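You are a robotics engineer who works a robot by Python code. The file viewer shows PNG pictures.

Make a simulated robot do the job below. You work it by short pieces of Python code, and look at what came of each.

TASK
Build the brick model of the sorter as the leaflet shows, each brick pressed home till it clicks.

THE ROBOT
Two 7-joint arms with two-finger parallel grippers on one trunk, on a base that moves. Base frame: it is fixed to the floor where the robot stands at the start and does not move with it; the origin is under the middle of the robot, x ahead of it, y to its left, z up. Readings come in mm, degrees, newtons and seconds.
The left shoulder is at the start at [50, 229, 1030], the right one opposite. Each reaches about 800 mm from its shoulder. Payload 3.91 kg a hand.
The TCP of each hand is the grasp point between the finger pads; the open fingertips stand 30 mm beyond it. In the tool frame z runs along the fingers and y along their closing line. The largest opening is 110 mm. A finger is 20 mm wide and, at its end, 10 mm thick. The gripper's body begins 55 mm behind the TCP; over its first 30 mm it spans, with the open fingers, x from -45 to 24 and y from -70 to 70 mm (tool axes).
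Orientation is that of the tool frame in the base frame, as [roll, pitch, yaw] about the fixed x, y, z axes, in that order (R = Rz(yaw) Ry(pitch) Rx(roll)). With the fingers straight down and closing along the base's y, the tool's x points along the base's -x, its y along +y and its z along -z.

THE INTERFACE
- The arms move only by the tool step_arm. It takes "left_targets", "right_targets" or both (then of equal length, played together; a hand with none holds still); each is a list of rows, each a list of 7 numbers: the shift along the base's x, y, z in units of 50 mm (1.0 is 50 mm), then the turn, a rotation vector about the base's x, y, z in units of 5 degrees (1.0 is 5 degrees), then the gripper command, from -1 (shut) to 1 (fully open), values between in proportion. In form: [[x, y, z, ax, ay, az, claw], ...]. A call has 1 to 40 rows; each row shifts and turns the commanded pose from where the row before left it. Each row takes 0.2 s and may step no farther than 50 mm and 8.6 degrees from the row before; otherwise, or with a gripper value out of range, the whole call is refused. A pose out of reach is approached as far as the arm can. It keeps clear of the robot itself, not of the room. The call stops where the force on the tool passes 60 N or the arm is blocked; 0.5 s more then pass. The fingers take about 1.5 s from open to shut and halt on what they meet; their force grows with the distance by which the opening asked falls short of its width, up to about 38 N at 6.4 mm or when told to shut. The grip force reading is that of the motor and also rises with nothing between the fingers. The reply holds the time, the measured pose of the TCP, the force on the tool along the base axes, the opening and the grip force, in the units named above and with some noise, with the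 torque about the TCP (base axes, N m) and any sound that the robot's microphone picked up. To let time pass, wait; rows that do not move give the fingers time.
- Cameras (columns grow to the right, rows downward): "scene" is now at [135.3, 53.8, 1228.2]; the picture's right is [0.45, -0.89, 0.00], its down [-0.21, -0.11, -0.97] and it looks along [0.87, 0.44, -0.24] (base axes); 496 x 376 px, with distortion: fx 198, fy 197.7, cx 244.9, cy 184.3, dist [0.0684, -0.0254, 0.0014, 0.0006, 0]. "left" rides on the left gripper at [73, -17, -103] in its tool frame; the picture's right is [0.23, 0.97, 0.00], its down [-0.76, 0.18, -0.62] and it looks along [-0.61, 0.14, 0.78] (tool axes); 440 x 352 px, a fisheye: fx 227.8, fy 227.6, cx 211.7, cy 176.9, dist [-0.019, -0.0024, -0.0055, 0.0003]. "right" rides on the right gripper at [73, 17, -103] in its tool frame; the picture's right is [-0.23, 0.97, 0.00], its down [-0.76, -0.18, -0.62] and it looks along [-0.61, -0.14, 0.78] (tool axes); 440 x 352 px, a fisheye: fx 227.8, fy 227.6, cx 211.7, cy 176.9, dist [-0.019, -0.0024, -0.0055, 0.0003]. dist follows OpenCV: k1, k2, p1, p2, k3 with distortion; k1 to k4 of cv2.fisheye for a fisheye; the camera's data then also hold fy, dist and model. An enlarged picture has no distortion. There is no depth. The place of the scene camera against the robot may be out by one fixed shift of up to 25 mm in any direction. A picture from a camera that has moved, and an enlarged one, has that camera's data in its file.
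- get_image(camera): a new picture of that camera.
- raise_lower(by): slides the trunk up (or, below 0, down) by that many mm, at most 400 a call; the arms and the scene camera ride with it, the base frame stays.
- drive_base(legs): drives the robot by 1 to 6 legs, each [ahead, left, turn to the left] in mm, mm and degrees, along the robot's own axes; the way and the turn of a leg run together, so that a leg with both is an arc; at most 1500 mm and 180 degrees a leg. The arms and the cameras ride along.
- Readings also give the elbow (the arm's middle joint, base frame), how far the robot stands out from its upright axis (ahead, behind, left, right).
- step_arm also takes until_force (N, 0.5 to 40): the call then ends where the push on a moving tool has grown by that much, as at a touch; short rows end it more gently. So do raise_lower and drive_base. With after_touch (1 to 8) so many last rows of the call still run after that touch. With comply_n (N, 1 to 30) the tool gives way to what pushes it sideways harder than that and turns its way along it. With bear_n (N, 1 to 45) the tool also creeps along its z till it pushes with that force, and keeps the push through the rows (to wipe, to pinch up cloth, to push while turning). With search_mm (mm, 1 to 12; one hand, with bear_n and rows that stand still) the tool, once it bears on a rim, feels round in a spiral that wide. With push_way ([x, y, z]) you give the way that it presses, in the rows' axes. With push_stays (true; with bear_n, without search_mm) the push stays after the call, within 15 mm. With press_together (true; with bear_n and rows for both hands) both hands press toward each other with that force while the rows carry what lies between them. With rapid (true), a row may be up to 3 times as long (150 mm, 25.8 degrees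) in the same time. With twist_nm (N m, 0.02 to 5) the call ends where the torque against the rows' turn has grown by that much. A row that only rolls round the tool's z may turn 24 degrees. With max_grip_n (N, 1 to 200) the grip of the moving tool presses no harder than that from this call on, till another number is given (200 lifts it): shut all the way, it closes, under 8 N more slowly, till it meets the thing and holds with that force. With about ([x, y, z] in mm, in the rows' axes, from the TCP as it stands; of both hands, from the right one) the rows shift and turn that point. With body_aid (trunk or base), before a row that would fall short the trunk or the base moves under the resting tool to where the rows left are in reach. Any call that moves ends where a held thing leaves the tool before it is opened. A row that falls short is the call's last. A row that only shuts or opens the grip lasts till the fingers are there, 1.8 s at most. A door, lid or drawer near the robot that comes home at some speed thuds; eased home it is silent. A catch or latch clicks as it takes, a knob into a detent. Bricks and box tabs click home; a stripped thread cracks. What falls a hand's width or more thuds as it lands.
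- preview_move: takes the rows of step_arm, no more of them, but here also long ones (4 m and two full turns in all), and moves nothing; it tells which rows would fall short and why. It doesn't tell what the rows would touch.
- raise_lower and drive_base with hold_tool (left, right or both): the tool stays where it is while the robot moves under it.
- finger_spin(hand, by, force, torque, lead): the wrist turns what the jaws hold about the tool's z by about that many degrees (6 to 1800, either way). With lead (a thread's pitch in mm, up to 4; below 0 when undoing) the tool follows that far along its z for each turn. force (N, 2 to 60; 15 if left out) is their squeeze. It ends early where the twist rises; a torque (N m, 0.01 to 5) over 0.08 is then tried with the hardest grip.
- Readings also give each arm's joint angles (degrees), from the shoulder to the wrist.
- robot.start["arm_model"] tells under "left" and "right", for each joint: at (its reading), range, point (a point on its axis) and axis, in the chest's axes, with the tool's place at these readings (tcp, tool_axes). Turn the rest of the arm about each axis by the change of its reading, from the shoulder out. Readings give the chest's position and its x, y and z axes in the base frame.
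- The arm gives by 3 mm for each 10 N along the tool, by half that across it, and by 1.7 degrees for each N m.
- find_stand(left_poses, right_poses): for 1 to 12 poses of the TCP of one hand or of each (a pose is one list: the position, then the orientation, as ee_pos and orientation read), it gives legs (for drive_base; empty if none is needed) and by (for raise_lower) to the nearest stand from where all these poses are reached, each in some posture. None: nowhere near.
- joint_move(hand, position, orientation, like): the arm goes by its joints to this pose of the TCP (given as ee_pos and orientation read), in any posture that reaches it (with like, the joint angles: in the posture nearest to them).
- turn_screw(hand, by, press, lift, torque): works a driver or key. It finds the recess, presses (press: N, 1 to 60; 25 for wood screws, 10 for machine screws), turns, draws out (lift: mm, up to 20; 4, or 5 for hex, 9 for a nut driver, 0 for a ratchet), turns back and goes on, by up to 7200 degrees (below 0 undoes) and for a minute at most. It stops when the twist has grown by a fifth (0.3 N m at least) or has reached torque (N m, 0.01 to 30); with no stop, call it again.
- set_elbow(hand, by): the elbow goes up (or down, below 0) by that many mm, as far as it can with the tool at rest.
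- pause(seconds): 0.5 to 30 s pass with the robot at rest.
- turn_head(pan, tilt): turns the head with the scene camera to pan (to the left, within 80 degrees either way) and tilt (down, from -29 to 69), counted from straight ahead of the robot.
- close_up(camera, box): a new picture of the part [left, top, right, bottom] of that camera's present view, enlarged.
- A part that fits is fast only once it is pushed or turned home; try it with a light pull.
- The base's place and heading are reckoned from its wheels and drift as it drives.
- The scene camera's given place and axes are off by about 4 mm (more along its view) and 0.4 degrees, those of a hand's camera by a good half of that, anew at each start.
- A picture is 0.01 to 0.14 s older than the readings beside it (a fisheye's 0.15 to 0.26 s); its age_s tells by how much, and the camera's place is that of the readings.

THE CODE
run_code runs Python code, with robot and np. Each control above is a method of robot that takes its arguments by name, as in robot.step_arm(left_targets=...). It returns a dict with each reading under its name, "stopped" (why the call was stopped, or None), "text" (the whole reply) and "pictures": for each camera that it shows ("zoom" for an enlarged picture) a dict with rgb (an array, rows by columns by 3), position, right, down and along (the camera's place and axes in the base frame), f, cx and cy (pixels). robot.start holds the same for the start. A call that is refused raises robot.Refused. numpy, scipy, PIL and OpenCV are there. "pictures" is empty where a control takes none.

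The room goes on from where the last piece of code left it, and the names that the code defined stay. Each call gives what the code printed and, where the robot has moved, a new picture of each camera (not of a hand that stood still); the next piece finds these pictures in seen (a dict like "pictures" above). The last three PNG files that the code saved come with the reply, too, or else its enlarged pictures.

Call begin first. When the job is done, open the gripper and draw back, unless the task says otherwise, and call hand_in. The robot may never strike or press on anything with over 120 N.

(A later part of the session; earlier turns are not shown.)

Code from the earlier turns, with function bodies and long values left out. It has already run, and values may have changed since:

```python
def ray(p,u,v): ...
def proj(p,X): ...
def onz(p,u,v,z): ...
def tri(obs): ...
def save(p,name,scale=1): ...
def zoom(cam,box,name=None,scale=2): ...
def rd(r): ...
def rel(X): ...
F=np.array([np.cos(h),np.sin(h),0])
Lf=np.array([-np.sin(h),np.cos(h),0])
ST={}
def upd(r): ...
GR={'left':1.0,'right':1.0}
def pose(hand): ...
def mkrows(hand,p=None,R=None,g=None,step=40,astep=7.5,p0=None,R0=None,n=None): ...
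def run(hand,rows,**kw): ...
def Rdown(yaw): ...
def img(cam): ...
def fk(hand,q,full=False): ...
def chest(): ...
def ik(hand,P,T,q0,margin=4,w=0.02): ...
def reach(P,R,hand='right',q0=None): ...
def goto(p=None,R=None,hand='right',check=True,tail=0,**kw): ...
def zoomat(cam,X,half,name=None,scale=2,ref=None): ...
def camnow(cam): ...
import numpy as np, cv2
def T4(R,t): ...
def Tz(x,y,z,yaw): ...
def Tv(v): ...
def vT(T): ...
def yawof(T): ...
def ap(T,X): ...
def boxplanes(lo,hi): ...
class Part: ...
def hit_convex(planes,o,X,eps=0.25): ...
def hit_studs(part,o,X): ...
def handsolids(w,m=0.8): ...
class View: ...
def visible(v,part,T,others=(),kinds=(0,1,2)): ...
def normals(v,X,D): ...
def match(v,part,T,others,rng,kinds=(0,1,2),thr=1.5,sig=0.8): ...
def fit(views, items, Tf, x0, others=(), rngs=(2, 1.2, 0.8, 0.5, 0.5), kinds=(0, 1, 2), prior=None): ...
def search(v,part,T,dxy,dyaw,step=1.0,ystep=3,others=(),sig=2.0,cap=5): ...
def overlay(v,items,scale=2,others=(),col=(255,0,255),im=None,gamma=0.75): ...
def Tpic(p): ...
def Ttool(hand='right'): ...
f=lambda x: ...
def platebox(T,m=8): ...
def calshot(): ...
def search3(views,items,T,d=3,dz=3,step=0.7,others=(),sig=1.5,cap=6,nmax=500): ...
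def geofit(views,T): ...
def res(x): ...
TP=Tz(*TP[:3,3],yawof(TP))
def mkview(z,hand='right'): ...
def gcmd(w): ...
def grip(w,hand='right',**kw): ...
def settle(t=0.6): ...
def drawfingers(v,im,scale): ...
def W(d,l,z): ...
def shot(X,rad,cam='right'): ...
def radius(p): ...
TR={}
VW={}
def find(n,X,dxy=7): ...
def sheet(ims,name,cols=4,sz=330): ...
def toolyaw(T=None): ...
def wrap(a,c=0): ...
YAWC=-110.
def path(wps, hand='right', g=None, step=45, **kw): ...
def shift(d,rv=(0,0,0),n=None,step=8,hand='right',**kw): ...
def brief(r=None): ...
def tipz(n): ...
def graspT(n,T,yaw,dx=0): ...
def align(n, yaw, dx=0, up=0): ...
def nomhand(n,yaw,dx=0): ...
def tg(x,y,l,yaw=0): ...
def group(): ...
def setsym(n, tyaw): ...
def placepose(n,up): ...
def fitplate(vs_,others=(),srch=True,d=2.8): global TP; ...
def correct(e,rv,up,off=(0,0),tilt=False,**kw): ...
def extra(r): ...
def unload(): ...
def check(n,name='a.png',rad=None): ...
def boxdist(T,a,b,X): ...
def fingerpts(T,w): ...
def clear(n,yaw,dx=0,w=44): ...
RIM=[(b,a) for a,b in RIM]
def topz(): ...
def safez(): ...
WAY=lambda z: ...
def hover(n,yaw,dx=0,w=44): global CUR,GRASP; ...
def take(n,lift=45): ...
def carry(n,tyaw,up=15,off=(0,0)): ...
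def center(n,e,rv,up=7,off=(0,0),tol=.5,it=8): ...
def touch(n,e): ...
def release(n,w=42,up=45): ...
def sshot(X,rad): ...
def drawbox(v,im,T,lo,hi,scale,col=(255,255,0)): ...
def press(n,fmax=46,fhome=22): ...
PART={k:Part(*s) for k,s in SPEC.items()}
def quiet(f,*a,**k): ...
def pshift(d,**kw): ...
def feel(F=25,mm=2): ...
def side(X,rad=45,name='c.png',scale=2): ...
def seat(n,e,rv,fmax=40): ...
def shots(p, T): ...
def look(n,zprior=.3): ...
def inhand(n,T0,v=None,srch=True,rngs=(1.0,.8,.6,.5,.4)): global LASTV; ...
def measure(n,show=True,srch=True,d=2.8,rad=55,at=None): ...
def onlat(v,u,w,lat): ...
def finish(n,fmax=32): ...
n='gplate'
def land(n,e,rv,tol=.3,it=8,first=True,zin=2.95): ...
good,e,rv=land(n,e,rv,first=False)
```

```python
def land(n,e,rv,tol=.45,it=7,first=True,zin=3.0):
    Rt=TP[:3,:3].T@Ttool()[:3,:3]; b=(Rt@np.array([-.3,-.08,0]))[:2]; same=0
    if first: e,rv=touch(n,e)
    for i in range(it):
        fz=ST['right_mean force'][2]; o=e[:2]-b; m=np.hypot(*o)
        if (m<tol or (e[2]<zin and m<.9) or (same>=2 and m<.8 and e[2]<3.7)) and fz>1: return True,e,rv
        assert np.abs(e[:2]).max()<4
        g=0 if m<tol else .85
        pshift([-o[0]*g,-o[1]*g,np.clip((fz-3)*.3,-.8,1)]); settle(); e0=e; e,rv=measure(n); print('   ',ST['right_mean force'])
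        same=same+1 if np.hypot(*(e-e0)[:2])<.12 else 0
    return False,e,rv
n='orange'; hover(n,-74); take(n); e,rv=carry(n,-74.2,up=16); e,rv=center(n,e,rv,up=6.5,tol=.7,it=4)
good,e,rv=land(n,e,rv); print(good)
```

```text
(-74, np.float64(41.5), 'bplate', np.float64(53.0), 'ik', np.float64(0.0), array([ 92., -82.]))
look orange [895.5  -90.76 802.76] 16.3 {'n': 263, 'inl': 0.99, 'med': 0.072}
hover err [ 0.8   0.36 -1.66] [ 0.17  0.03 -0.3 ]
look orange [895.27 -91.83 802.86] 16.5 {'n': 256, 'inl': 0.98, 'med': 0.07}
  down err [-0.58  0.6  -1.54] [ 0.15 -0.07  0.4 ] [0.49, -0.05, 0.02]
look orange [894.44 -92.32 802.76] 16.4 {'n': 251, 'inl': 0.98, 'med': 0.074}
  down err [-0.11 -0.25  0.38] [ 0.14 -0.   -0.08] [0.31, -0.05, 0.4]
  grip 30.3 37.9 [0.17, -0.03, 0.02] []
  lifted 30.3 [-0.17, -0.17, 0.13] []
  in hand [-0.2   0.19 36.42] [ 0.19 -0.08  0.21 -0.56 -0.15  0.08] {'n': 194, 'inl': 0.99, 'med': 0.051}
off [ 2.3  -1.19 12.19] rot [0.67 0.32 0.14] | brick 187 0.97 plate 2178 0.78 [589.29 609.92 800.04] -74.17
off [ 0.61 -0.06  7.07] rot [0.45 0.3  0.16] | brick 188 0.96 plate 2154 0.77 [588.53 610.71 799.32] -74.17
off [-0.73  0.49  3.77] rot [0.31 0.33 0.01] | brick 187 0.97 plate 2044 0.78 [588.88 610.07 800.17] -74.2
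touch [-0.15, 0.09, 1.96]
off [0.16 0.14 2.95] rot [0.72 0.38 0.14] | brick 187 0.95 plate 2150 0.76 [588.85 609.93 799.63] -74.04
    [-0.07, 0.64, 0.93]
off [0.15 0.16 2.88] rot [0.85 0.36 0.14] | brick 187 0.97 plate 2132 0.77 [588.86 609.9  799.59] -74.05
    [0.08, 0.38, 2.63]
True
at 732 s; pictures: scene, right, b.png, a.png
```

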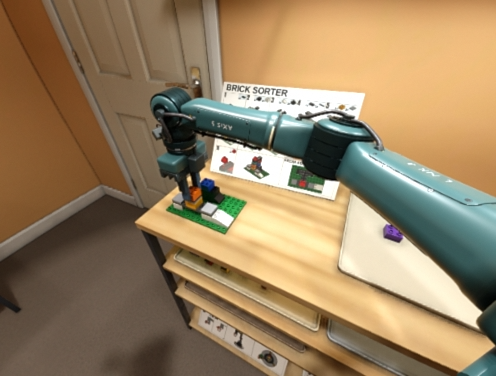

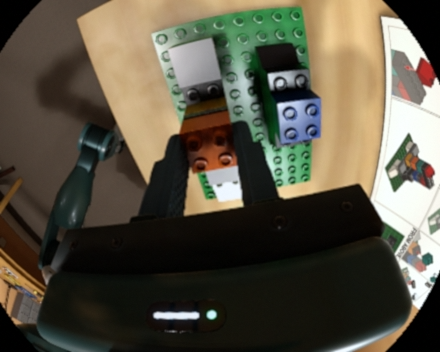

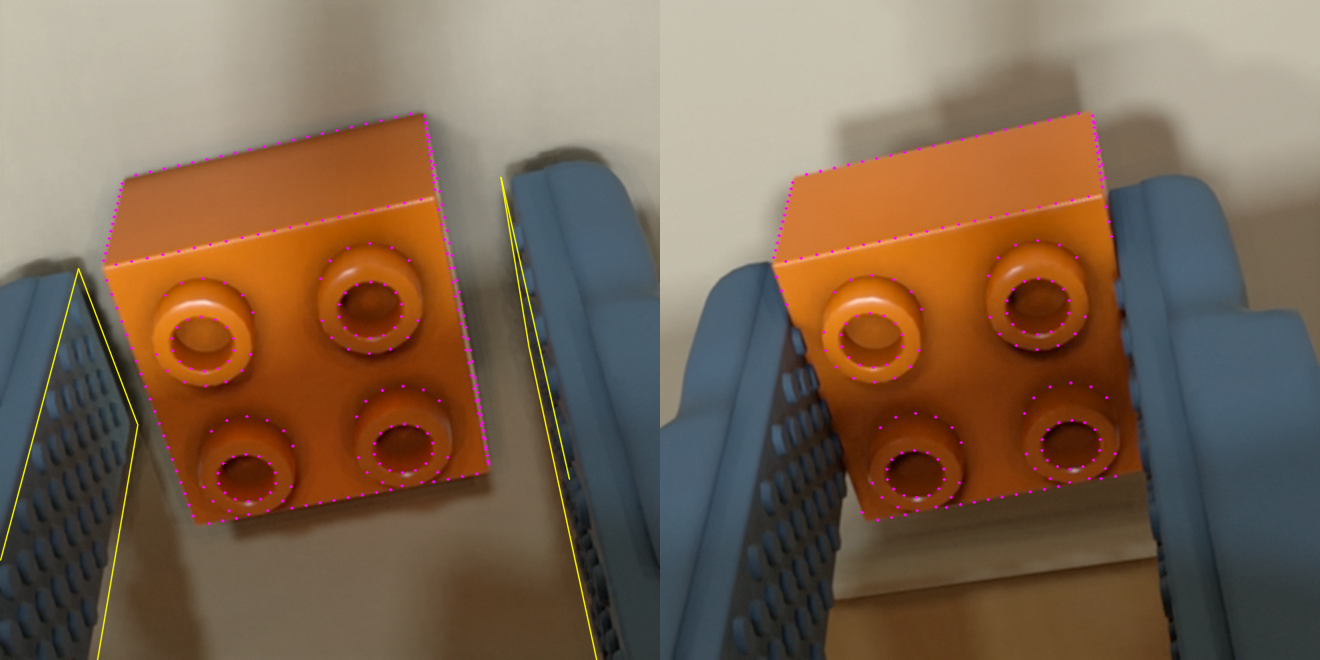

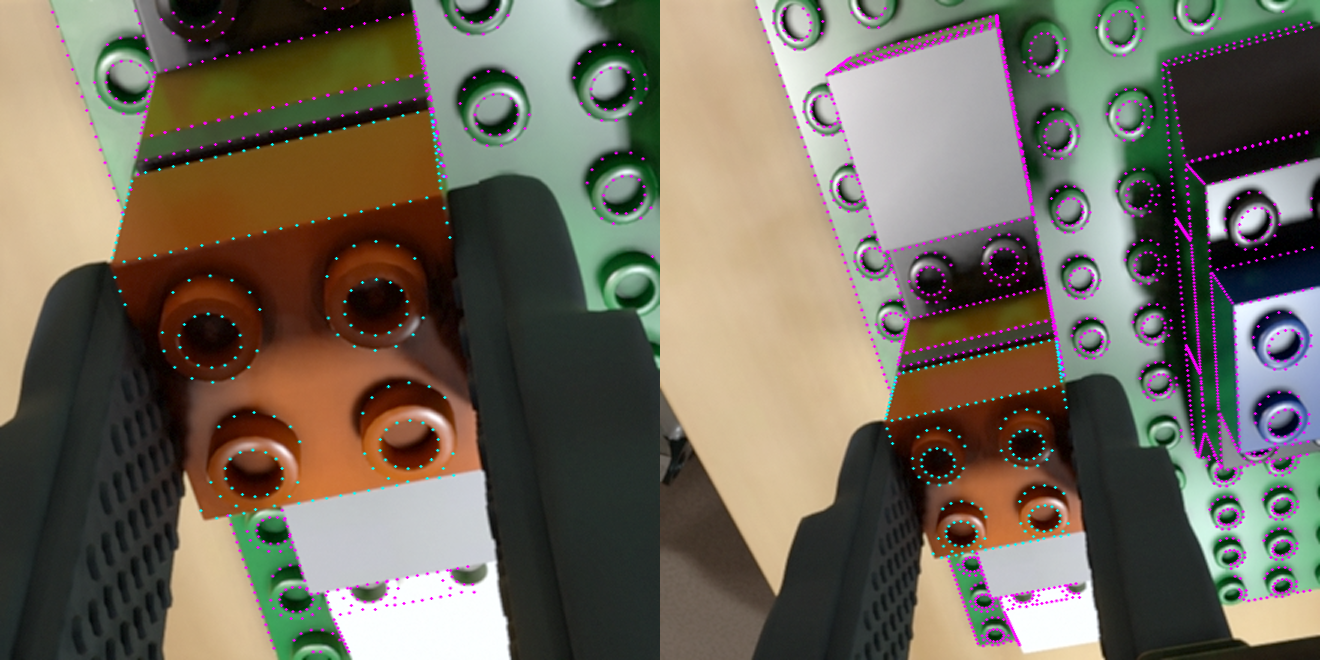

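```python
finish(n)
p0=pose('right')[0]; path([(np.r_[p0[:2],safez()],None),(W(580,-280,950),-40)])
HOME=np.array(ST['robot x, y, heading']); print(HOME)
def slide(target):
    x,y,h=ST['robot x, y, heading']; a=np.deg2rad(h); d=np.array(target[:2])-[x,y]
    leg=[float(d@[np.cos(a),np.sin(a)]),float(d@[-np.sin(a),np.cos(a)]),0.0]
    r=upd(robot.drive_base(legs=[leg])); settle(1.0); print(leg,r['stopped'],extra(r),ST['robot x, y, heading'],rel(np.r_[ST['robot x, y, heading'][:2],0]))
RIGHT=HOME[:2]-Lf[:2]*210
slide(RIGHT)
for k,ys in (('dgray',(8,-82)),('black26',(11,)),('teal',(-1,-91)),('rslope',(-95,))):
    for y in ys: print(k,clear(k,y))
```

```text
press [8, 9, 12, 19, ['heard: click'], 24] click [] [2.04, -0.69, 23.43] [-0.27, 0.09, 0.01]
unloaded [0.06, 0.08, 0.15] [554.4, 617.4, 894.0]
off [ 0.2  -0.04 -0.54] rot [0.3  0.17 0.06] | brick 170 0.94 plate 2038 0.77 [589.04 609.6  799.23] -74.18
released []
check orange [-0.03 -0.17 -0.33 -0.39] {'n': 248, 'inl': 0.97, 'med': 0.089} plate [588.76 610.19 799.19] -74.08 {'n': 4479, 'inl': 0.72, 'med': 0.15}
[253.3 151.4  61.4]
[-147.97318409235487, -149.0098546726694, 0.0] None [] [318.3, -48.2, 61.0] [  60.55 -378.99    0.  ]
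dgray (8, np.float64(27.1), 'black26', np.float64(-11.7), 'ik', np.float64(0.0), array([  40., -165.]))
dgray (-82, np.float64(49.0), 'black26', np.float64(8.3), 'ik', np.float64(0.0), array([ 40., -75.]))
black26 (11, np.float64(33.9), 'dgray', np.float64(66.4), 'ik', np.float64(0.0), array([  65., -147.]))
teal (-1, np.float64(28.9), 'black26', np.float64(-7.7), 'ik', np.float64(0.0), array([  85., -134.]))
teal (-91, np.float64(54.1), 'black26', np.float64(9.2), 'ik', np.float64(0.0), array([ 85., -44.]))
rslope (-95, np.float64(17.3), 'black26', np.float64(119.5), 'ik', np.float64(0.0), array([ 89., -23.]))
at 750 s; pictures: scene, right, left, a.png
```

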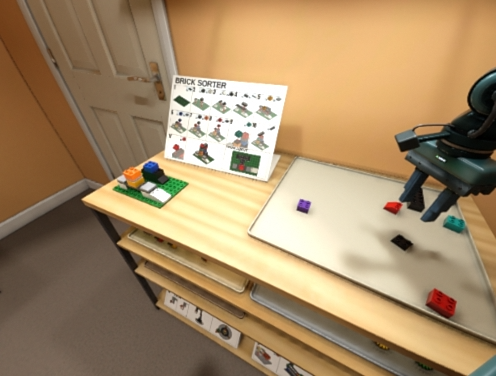

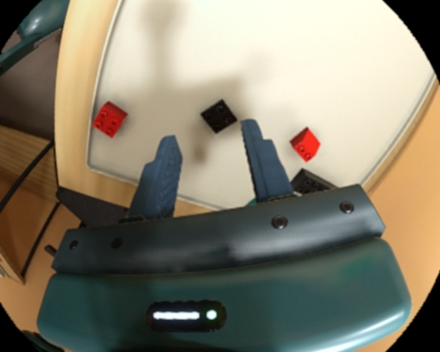

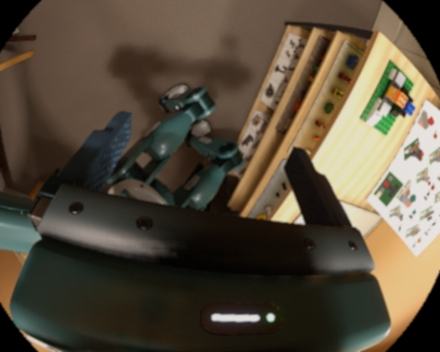

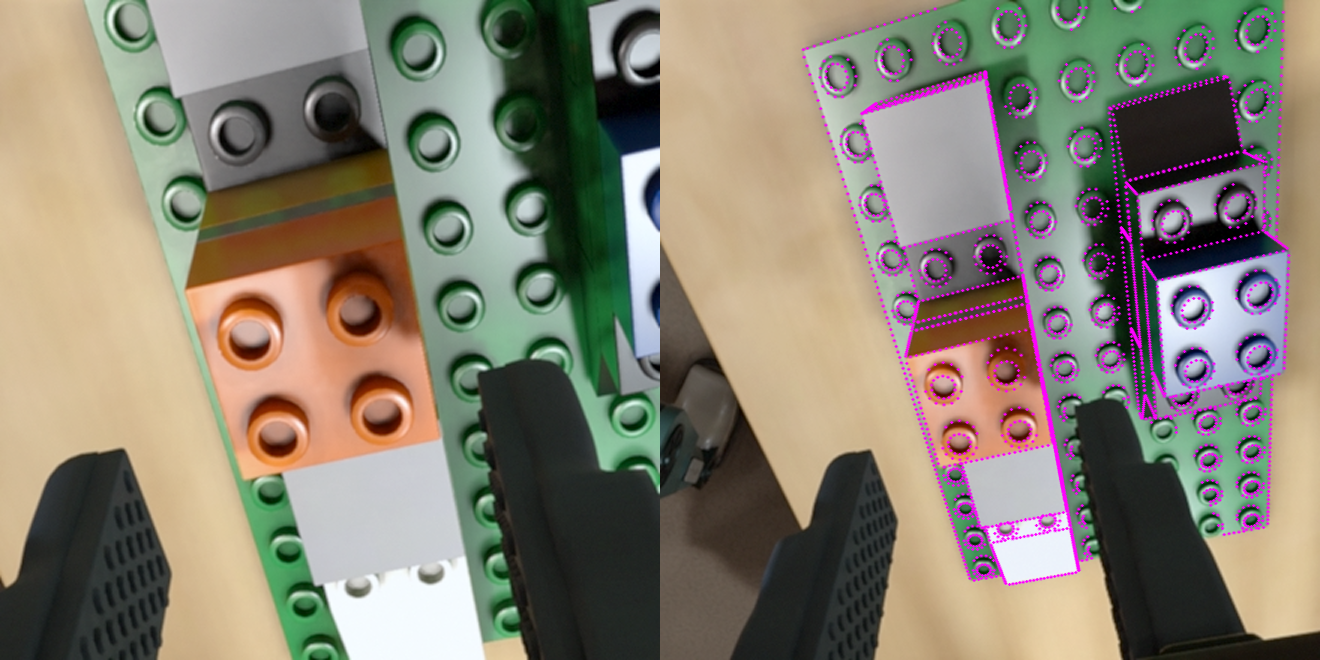

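```python
n='dgray'; T_old=TR[n].copy()
path([(W(740,-600,915),-82),(np.r_[TR[n][:2,3],890]-F*15,-82)]); settle()
find(n,TR[n][:3,3],9); print(TR[n][:3,3]-T_old[:3,3])
v=shot(TR[n][:3,3],75); vv=v; im=overlay(v,[(PART[n],TR[n])],2.2)
p,y=graspT(n,TR[n],-82); Tg=T4(Rdown(y),p)
drawbox(v,im,Tg,[-10,21,23],[10,32,30],2.2); drawbox(v,im,Tg,[-10,-32,23],[10,-21,30],2.2)
for a,b in RIM:
    P=np.linspace(a,b,200)+[0,0,810]; P=P[np.linalg.norm(P-TR[n][:3,3],axis=1)<90]
    for u,w in (v.pr(P)+.5)*2.2: cv2.circle(im,(int(u),int(w)),1,(255,0,0),-1)
save(im,'a.png')
```

```text
dgray 2.47 [1124.3   -85.59  802.5 ] 7.8 {'n': 210, 'inl': 0.97, 'med': 0.051}
[ 1.    1.2  -1.22]
at 753 s; pictures: scene, right, a.png
```

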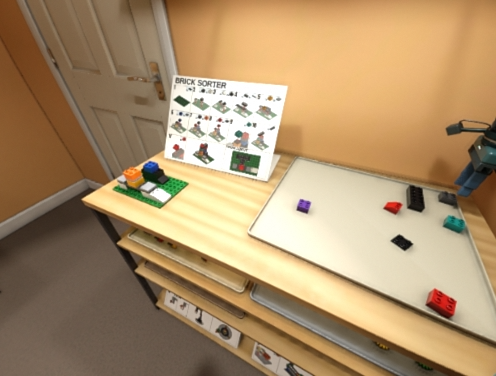

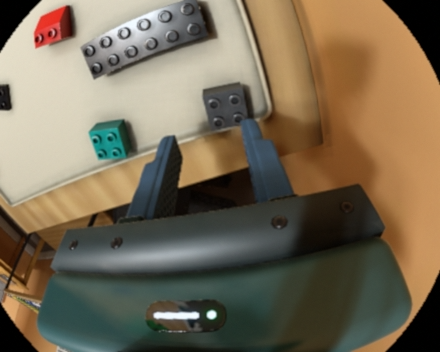

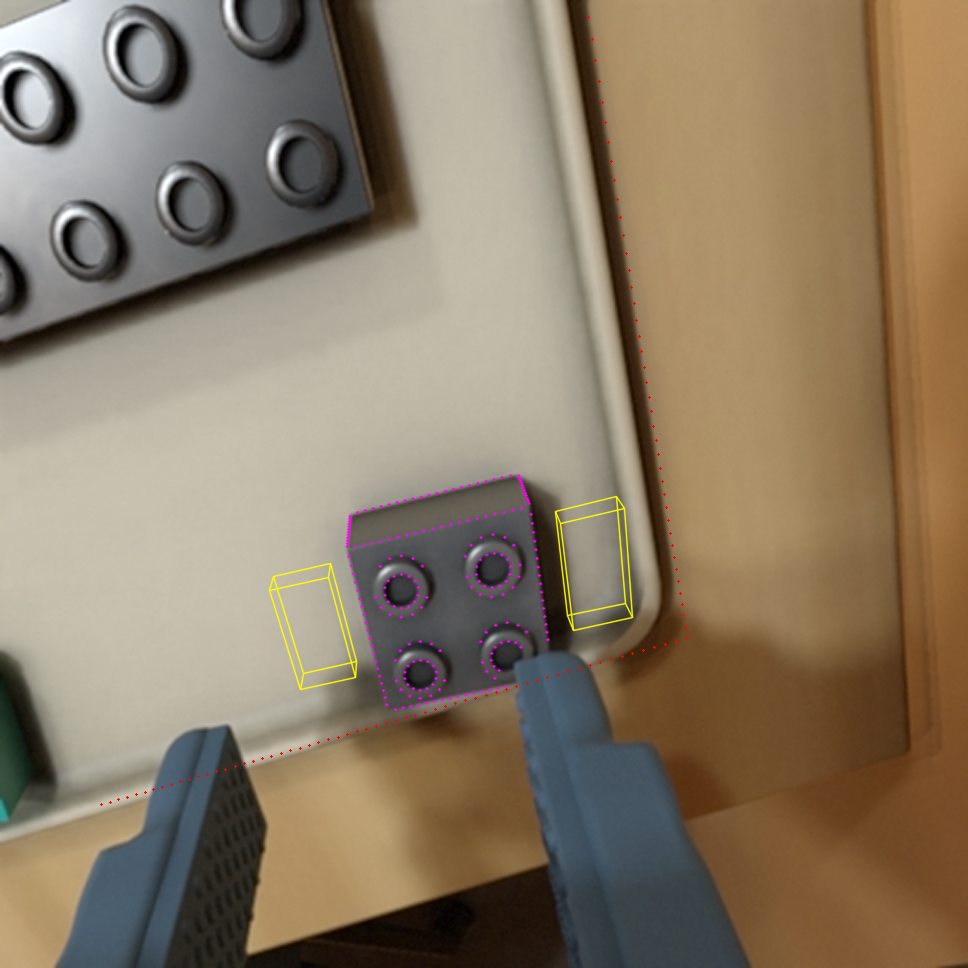

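```python
TIPZ={'dgray':9.0}
def tipz(n): return TIPZ.get(n,1.3 if PART[n].hp==1 else 7.0)
hover(n,-82,w=40); take(n)
path([(np.r_[pose('right')[0][:2],915],None),(W(600,-480,950),-75)]); print(brief())
slide(HOME); print(brief())
```

```text
(-82, np.float64(48.1), 'black26', np.float64(9.0), 'ik', np.float64(0.0), array([ 39., -75.]))
look dgray [1124.21  -84.5   803.39] 7.8 {'n': 259, 'inl': 0.99, 'med': 0.058}
hover err [ 1.97 -0.76  1.04] [ 0.04  0.05 -0.26]
look dgray [1125.08  -84.99  803.29] 7.7 {'n': 253, 'inl': 0.94, 'med': 0.088}
  down err [ 0.58  0.61 -5.03] [-0.06  0.1   0.2 ] [-0.28, 0.19, 0.02]
look dgray [1123.54  -85.26  804.83] 7.9 {'n': 249, 'inl': 0.94, 'med': 0.073}
  down err [ 0.31 -0.8   0.1 ] [0.03 0.14 0.34] [-0.09, 0.02, 0.12]
  grip 30.3 38.1 [0.08, -0.18, -0.32] []
  lifted 30.3 [0.14, -0.57, -0.05] []
  in hand [-1.35  0.08 39.43] [ 0.08 -0.56 -0.53 -0.71 -0.18 -0.45] {'n': 193, 'inl': 0.97, 'med': 0.046}
{'ee_pos': [865.6, 10.2, 951.2], 'orientation': [179.8, -0.2, 104.8], 'contact_force': [-0.8, 0.0, 0.0], 'moment': [0.01, -0.05, 0.02], 'gripper_width': 30.3, 'grip_force': 37.9}
[143.0614682290115, 153.61828116522963, 0.0] None [] [250.0, 151.9, 61.1] [  52.26 -167.72    0.  ]
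{'ee_pos': [798.8, 209.0, 951.4], 'orientation': [179.8, -0.2, 104.8], 'contact_force': [-0.3, 0.0, 0.2], 'moment': [-0.01, -0.02, -0.03], 'gripper_width': 30.3, 'grip_force': 38.3}
at 767 s; pictures: scene, right, left, b.png
```

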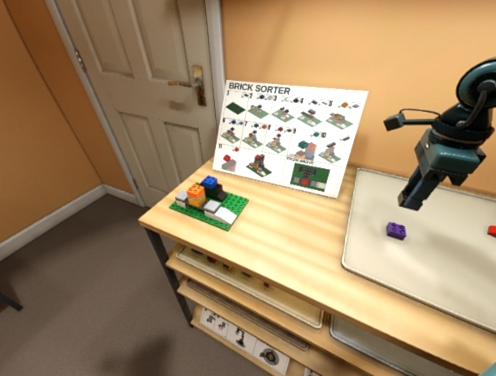

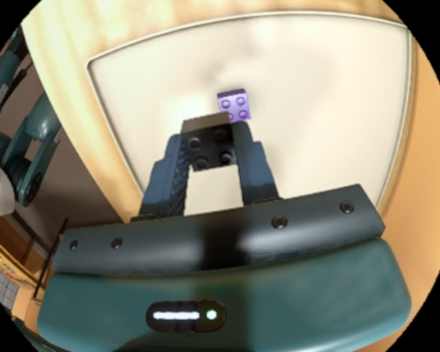

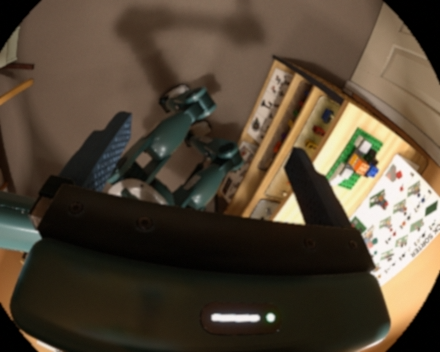

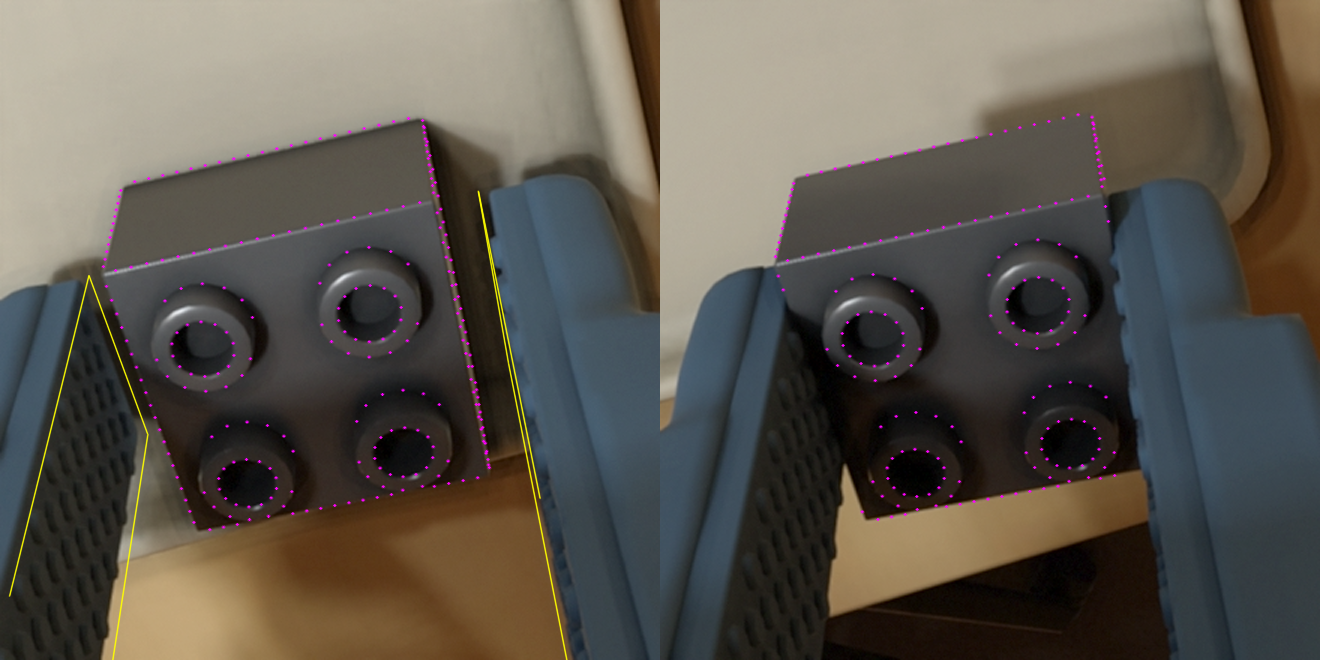

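```python
def carry(n,tyaw,up=15,off=(0,0),d=4.2):
    setsym(n,tyaw); p,y=placepose(n,up); p=p+TP[:3,:3]@[*off,0]; assert abs(wrap(y-tyaw))<10
    p0=pose('right')[0]; y0=wrap(toolyaw(),YAWC); z=max(safez(),p[2]+10)
    path([(np.r_[p0[:2],max(915,p0[2])],None),(WAY(min(z,960)),(y0+y)/2),(W(520,0,z),y),(np.r_[p[:2],z],y),(p,y)]); settle()
    return measure(n,d=d)
e,rv=carry(n,-74.2,up=20,d=7)
```

```text
off [-0.47 -4.36 20.26] rot [-0.16 -0.07  0.33] | brick 181 0.97 plate 2097 0.8 [593.18 609.77 799.95] -74.34
at 772 s; pictures: scene, right, a.png
```

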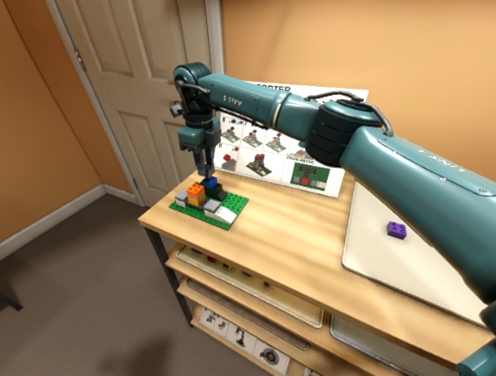

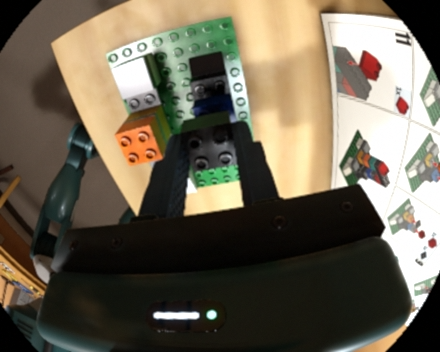

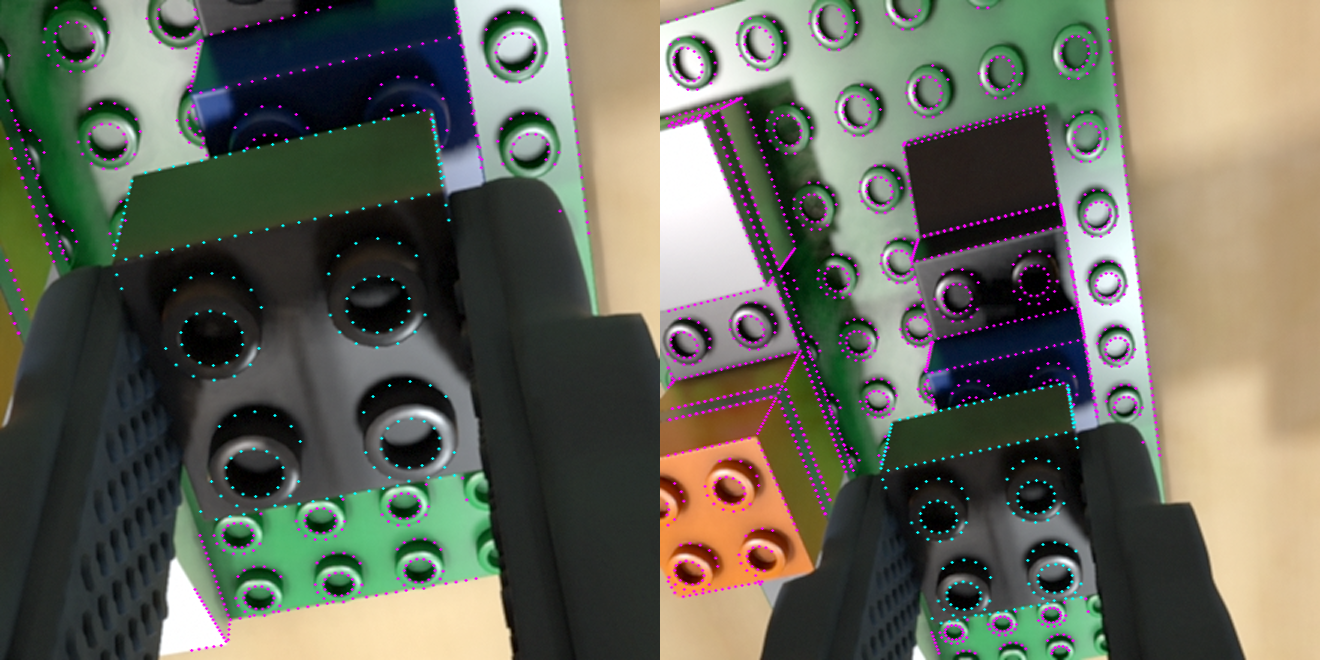

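```python
for k in TR: TR[k][:2,3]+=[3.5,0]
e,rv=center(n,e,rv,up=6.5,tol=.7,it=4); good,e,rv=land(n,e,rv); print(good)
if good: finish(n)
```

```text
off [-0.07 -0.25  6.13] rot [-0.04  0.03 -0.17] | brick 178 0.97 plate 2230 0.79 [594.33 609.2  800.58] -74.41
off [ 0.38 -0.47  2.44] rot [ 0.09  0.02 -0.14] | brick 182 0.96 plate 2137 0.8 [592.9  611.32 800.15] -74.42
touch [0.52, 0.51, 2.68]
True
press [8, 10, 11, ['heard: click'], 16, 21, 24] click [] [2.02, -1.17, 24.01] [-0.28, -0.12, 0.01]
unloaded [0.95, 0.63, 2.28] [617.0, 634.4, 904.4]
off [ 0.46 -0.16 -0.99] rot [ 0.25 -0.07 -0.2 ] | brick 155 0.95 plate 2128 0.78 [591.97 609.59 800.42] -74.44
released []
check dgray [-0.34 -0.72 -1.86 -0.53] {'n': 217, 'inl': 0.91, 'med': 0.074} plate [592.5  609.54 799.6 ] -74.28 {'n': 4665, 'inl': 0.7, 'med': 0.157}
at 790 s; pictures: scene, right, a.png
```

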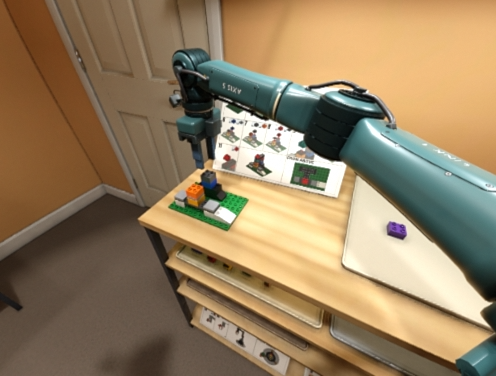

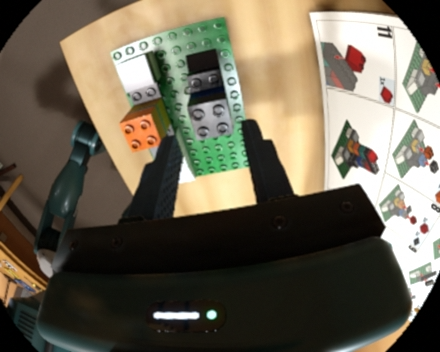

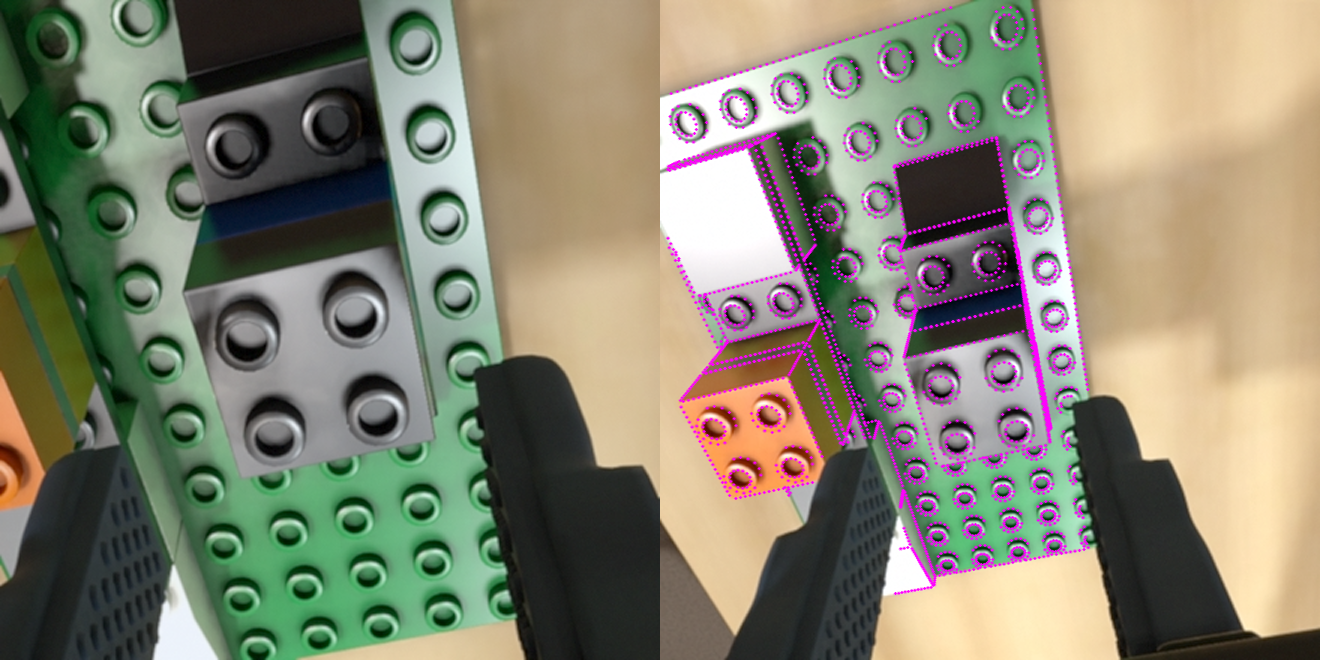

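```python
n='red'; print(clear(n,-179),clear(n,1)); GR['right']=gcmd(44)
p0=pose('right')[0]
path([(np.r_[p0[:2],max(safez(),p0[2])],None),(WAY(950),-120),(np.r_[TR[n][:2,3],890],-179)]); settle()
find(n,TR[n][:3,3],7); print(ST['right_joint angles'],ST['right_elbow'],clear(n,-179)); save(overlay(VW[n],[(PART[n],TR[n])],1.5),'a.png')
```

```text
(-179, np.float64(84.6), 'bplate', np.float64(14.7), 'ik', np.float64(0.2), array([117.,  12.])) (1, np.float64(84.6), 'bplate', np.float64(14.7), 'ik', np.float64(0.4), array([ 117., -168.]))
Traceback (most recent call last):
  File "code99", line 4, in <module>
    path([(np.r_[p0[:2],max(safez(),p0[2])],None),(WAY(950),-120),(np.r_[TR[n][:2,3],890],-179)]); settle()
    ~~~~^^^^^^^^^^^^^^^^^^^^^^^^^^^^^^^^^^^^^^^^^^^^^^^^^^^^^^^^^^^^^^^^^^^^^^^^^^^^^^^^^^^^^^^^^
  File "code39", line 20, in path
    if 'every row is in reach' not in t: raise RuntimeError('NOT MOVED: '+t)
                                         ^^^^^^^^^^^^^^^^^^^^^^^^^^^^^^^^^^^
RuntimeError: NOT MOVED: right hand would fall short: row 18, 19 (row 18: joint 2 at its end (1 is at the shoulder); short by 5.0 mm and 1.0 degrees; another posture of the arm reaches the last pose; with body_aid the robot looks for a place from which the rows are in reach)
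at 790 s; pictures: scene
```

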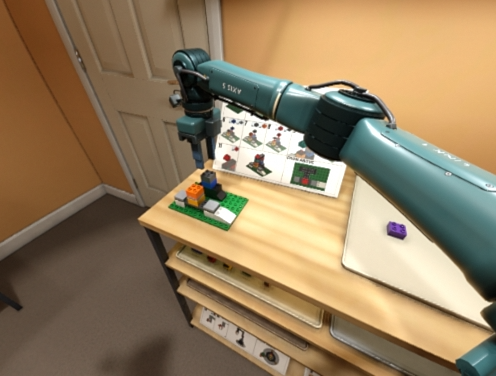

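```python
path([(np.r_[p0[:2],max(safez(),p0[2])],None),(WAY(950),-120),(W(540,-520,890),-179)]); print(ST['right_joint angles'],ST['right_elbow'])
r=upd(robot.set_elbow(hand='right',by=150)); print(r['stopped'],extra(r),ST['right_joint angles'],ST['right_elbow'],ST['right_ee_pos'])
p,y=graspT(n,TR[n],-179)
rows=mkrows('right',p+[0,0,45],Rdown(y)); rows+=[[0,0,-.3,0,0,0,GR['right']]]*3
print(robot.preview_move(right_targets=rows)['text'])
```

```text
[85.7, 138.0, -89.6, 114.1, -88.3, 86.6, 36.2] [562.7, -210.7, 1097.7]
None [] [41.7, 140.7, -82.5, 114.1, -63.1, 54.3, 27.3] [587.0, -147.9, 1249.7] [815.2, -47.5, 892.4]
right hand would fall short: row 2 (row 2: joint 2 at its end (1 is at the shoulder); short by 24.0 mm and 0.0 degrees; another posture of the arm reaches the last pose; with body_aid the robot looks for a place from which the rows are in reach)
at 796 s; pictures: scene, right
```

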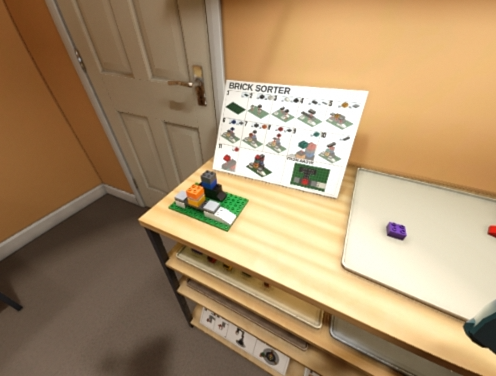

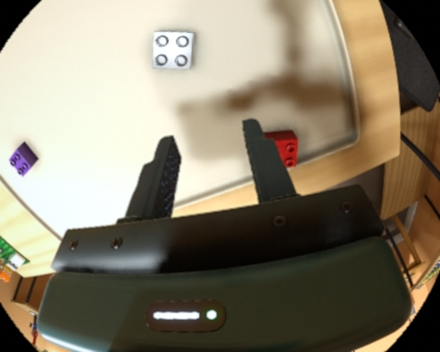

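```python
r=upd(robot.set_elbow(hand='right',by=-150)); print(ST['right_joint angles'],ST['right_elbow'])
n='bplate'; hover(n,-108); take(n); e,rv=carry(n,-74.3,up=16); e,rv=center(n,e,rv,up=6.5,tol=.7,it=4)
good,e,rv=land(n,e,rv); print(good)
```

```text
[85.6, 138.0, -89.1, 114.1, -88.2, 87.0, 36.2] [566.3, -212.1, 1098.8]
(-108, np.float64(66.4), 'rslope', np.float64(106.9), 'ik', np.float64(0.0), array([100., -36.]))
look bplate [876.1  -29.81 801.7 ] -18.0 {'n': 228, 'inl': 0.99, 'med': 0.064}
hover err [-4.93 -3.18  0.18] [ 0.33  0.21 -0.28]
look bplate [875.1  -29.37 803.19] -18.0 {'n': 221, 'inl': 0.96, 'med': 0.076}
  down err [-0.53  0.64 -2.75] [-0.12 -0.11 -0.22] [-0.35, -0.14, -0.04]
look bplate [874.66 -30.52 802.1 ] -18.1 {'n': 221, 'inl': 0.99, 'med': 0.074}
  down err [-0.14  0.42  0.1 ] [ 0.02 -0.12  0.19] [0.07, 0.07, -0.01]
  grip 30.7 37.7 [0.07, -0.03, 0.02] []
  lifted 30.7 [-0.25, -0.27, -0.33] []
  in hand [ 0.08  0.01 31.54] [ 0.01 -0.3  -0.34 -0.26  0.07 -0.24] {'n': 163, 'inl': 0.96, 'med': 0.062}
off [-0.76 -0.21 16.32] rot [ 0.14 -0.42  0.21] | brick 155 0.92 plate 2344 0.76 [593.27 609.53 799.52] -74.35
off [0.2  0.62 5.92] rot [ 0.13 -0.42  0.18] | brick 160 0.91 plate 2367 0.75 [593.3  609.56 800.48] -74.33
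off [0.14 0.62 3.36] rot [ 0.08 -0.32  0.14] | brick 156 0.9 plate 2453 0.74 [593.09 610.39 800.49] -74.28
touch [0.33, 0.13, 2.08]
off [ 0.37 -0.29  2.44] rot [ 0.11 -0.22 -0.  ] | brick 153 0.91 plate 2521 0.75 [592.04 609.43 799.47] -74.21
    [-0.59, 1.09, 2.4]
True
at 818 s; pictures: scene, right, b.png, a.png
```

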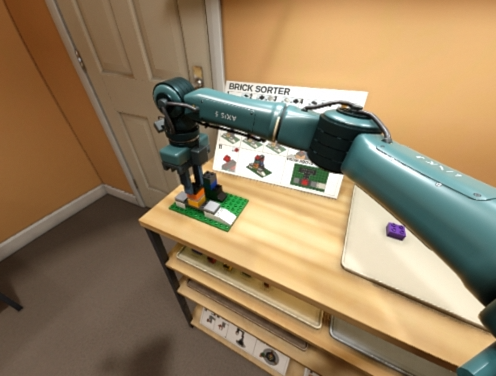

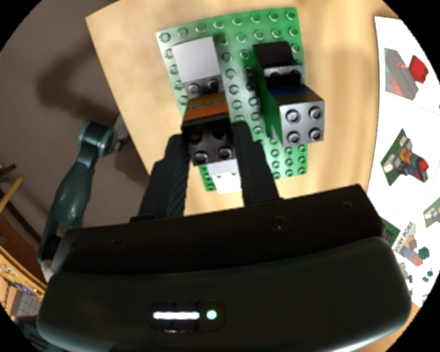

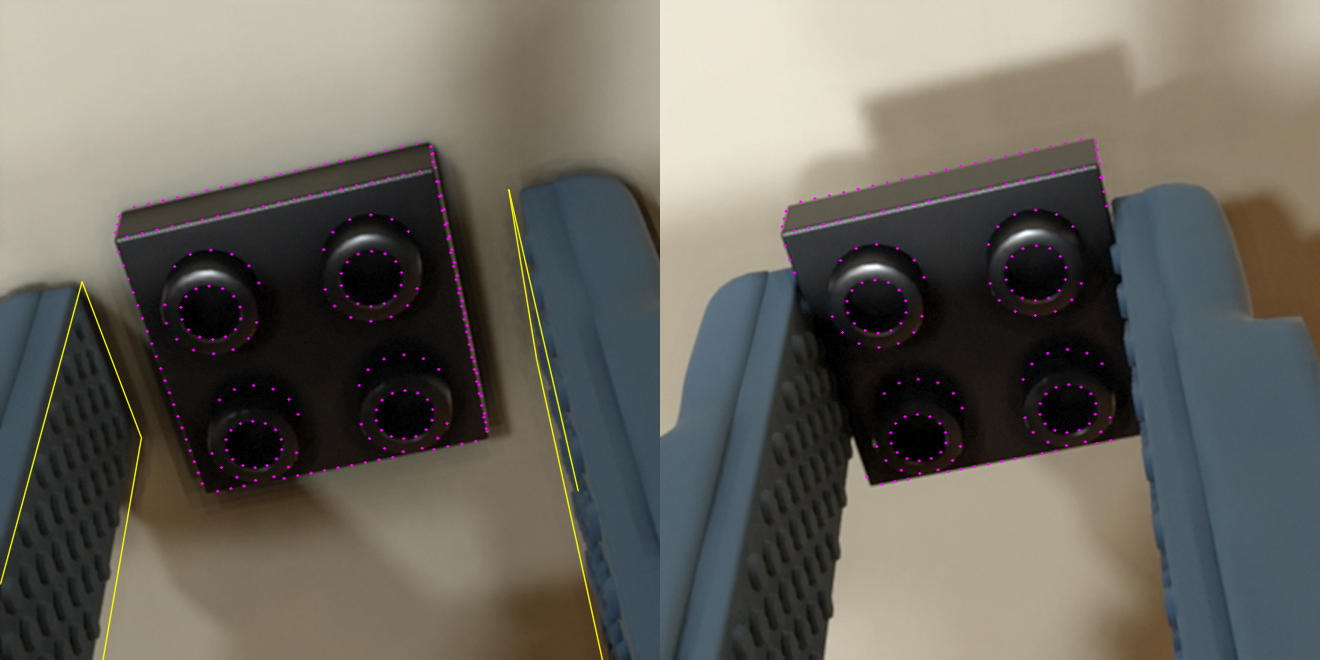

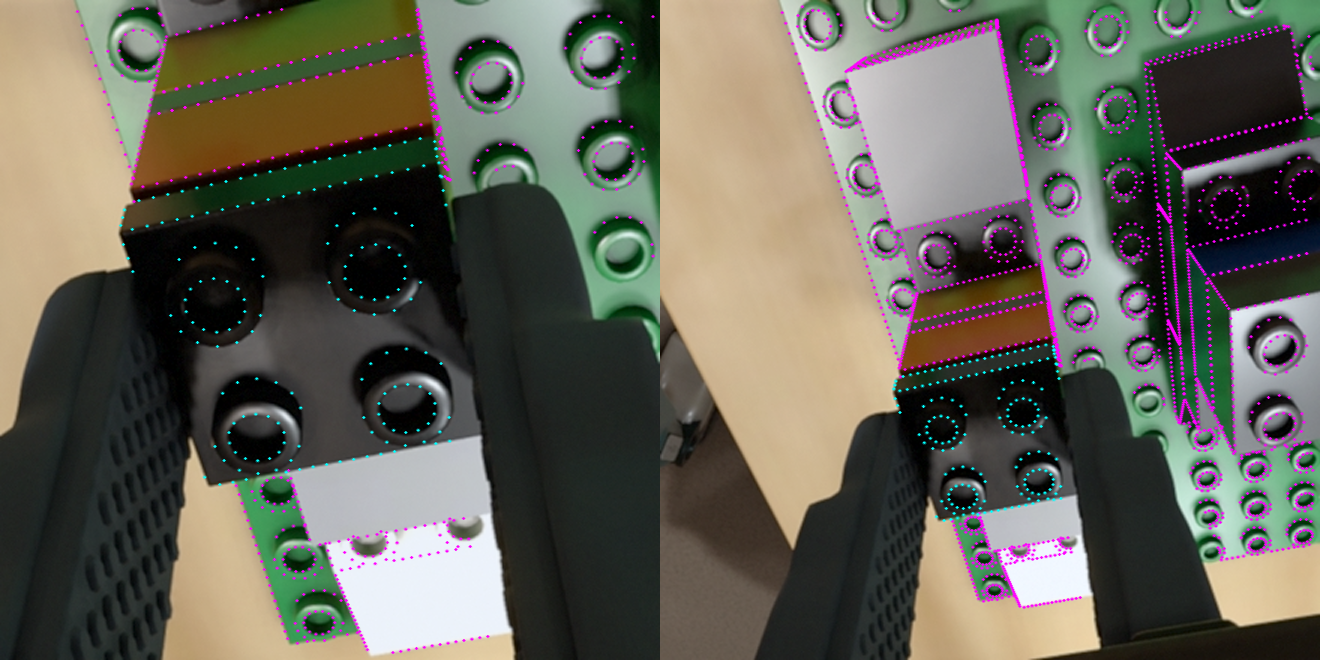

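```python
finish(n,28)
p0=pose('right')[0]; path([(np.r_[p0[:2],max(p0[2],safez())],None),(W(580,-280,950),-120)])
slide(HOME[:2]-Lf[:2]*120-F[:2]*50)
n='red'; GR['right']=gcmd(44); print(clear(n,-179))
path([(np.r_[TR[n][:2,3],890],-179)]); settle()
find(n,TR[n][:3,3],8); print(ST['right_joint angles'],ST['right_elbow'],clear(n,-179)); save(overlay(VW[n],[(PART[n],TR[n])],1.5),'b.png')
```

```text
press [8, 8, 12, ['heard: click'], 16, 21, 25] click [] [1.74, -1.26, 24.46] [-0.17, 0.02, 0.01]
unloaded [0.12, 0.05, 2.06] [555.6, 615.4, 907.0]
off [ 0.31 -0.23 -0.93] rot [ 0.12 -0.78 -0.03] | brick 154 0.94 plate 2490 0.75 [592.06 608.99 800.49] -74.08
released []
check bplate [-0.19 -0.15 -0.58 -0.01] {'n': 221, 'inl': 0.88, 'med': 0.086} plate [592.53 608.95 798.78] -74.21 {'n': 4907, 'inl': 0.68, 'med': 0.168}
[-118.56620633412419, -53.76281126693681, 0.0] None [] [237.7, 27.7, 61.5] [   4.99 -283.23    0.  ]
(-179, np.float64(204.6), 'rslope', np.float64(14.7), 'ik', np.float64(0.0), array([126.,  54.]))
red 2.79 [ 765.05 -102.11  803.3 ] -4.4 {'n': 225, 'inl': 0.98, 'med': 0.059}
[81.9, 134.4, -85.4, 126.8, -86.0, 85.5, 52.6] [579.3, -329.7, 1104.7] (-184, np.float64(204.6), 'rslope', np.float64(9.5), 'ik', np.float64(0.0), array([127.,  59.]))
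at 840 s; pictures: scene, right, left, a.png, b.png
```

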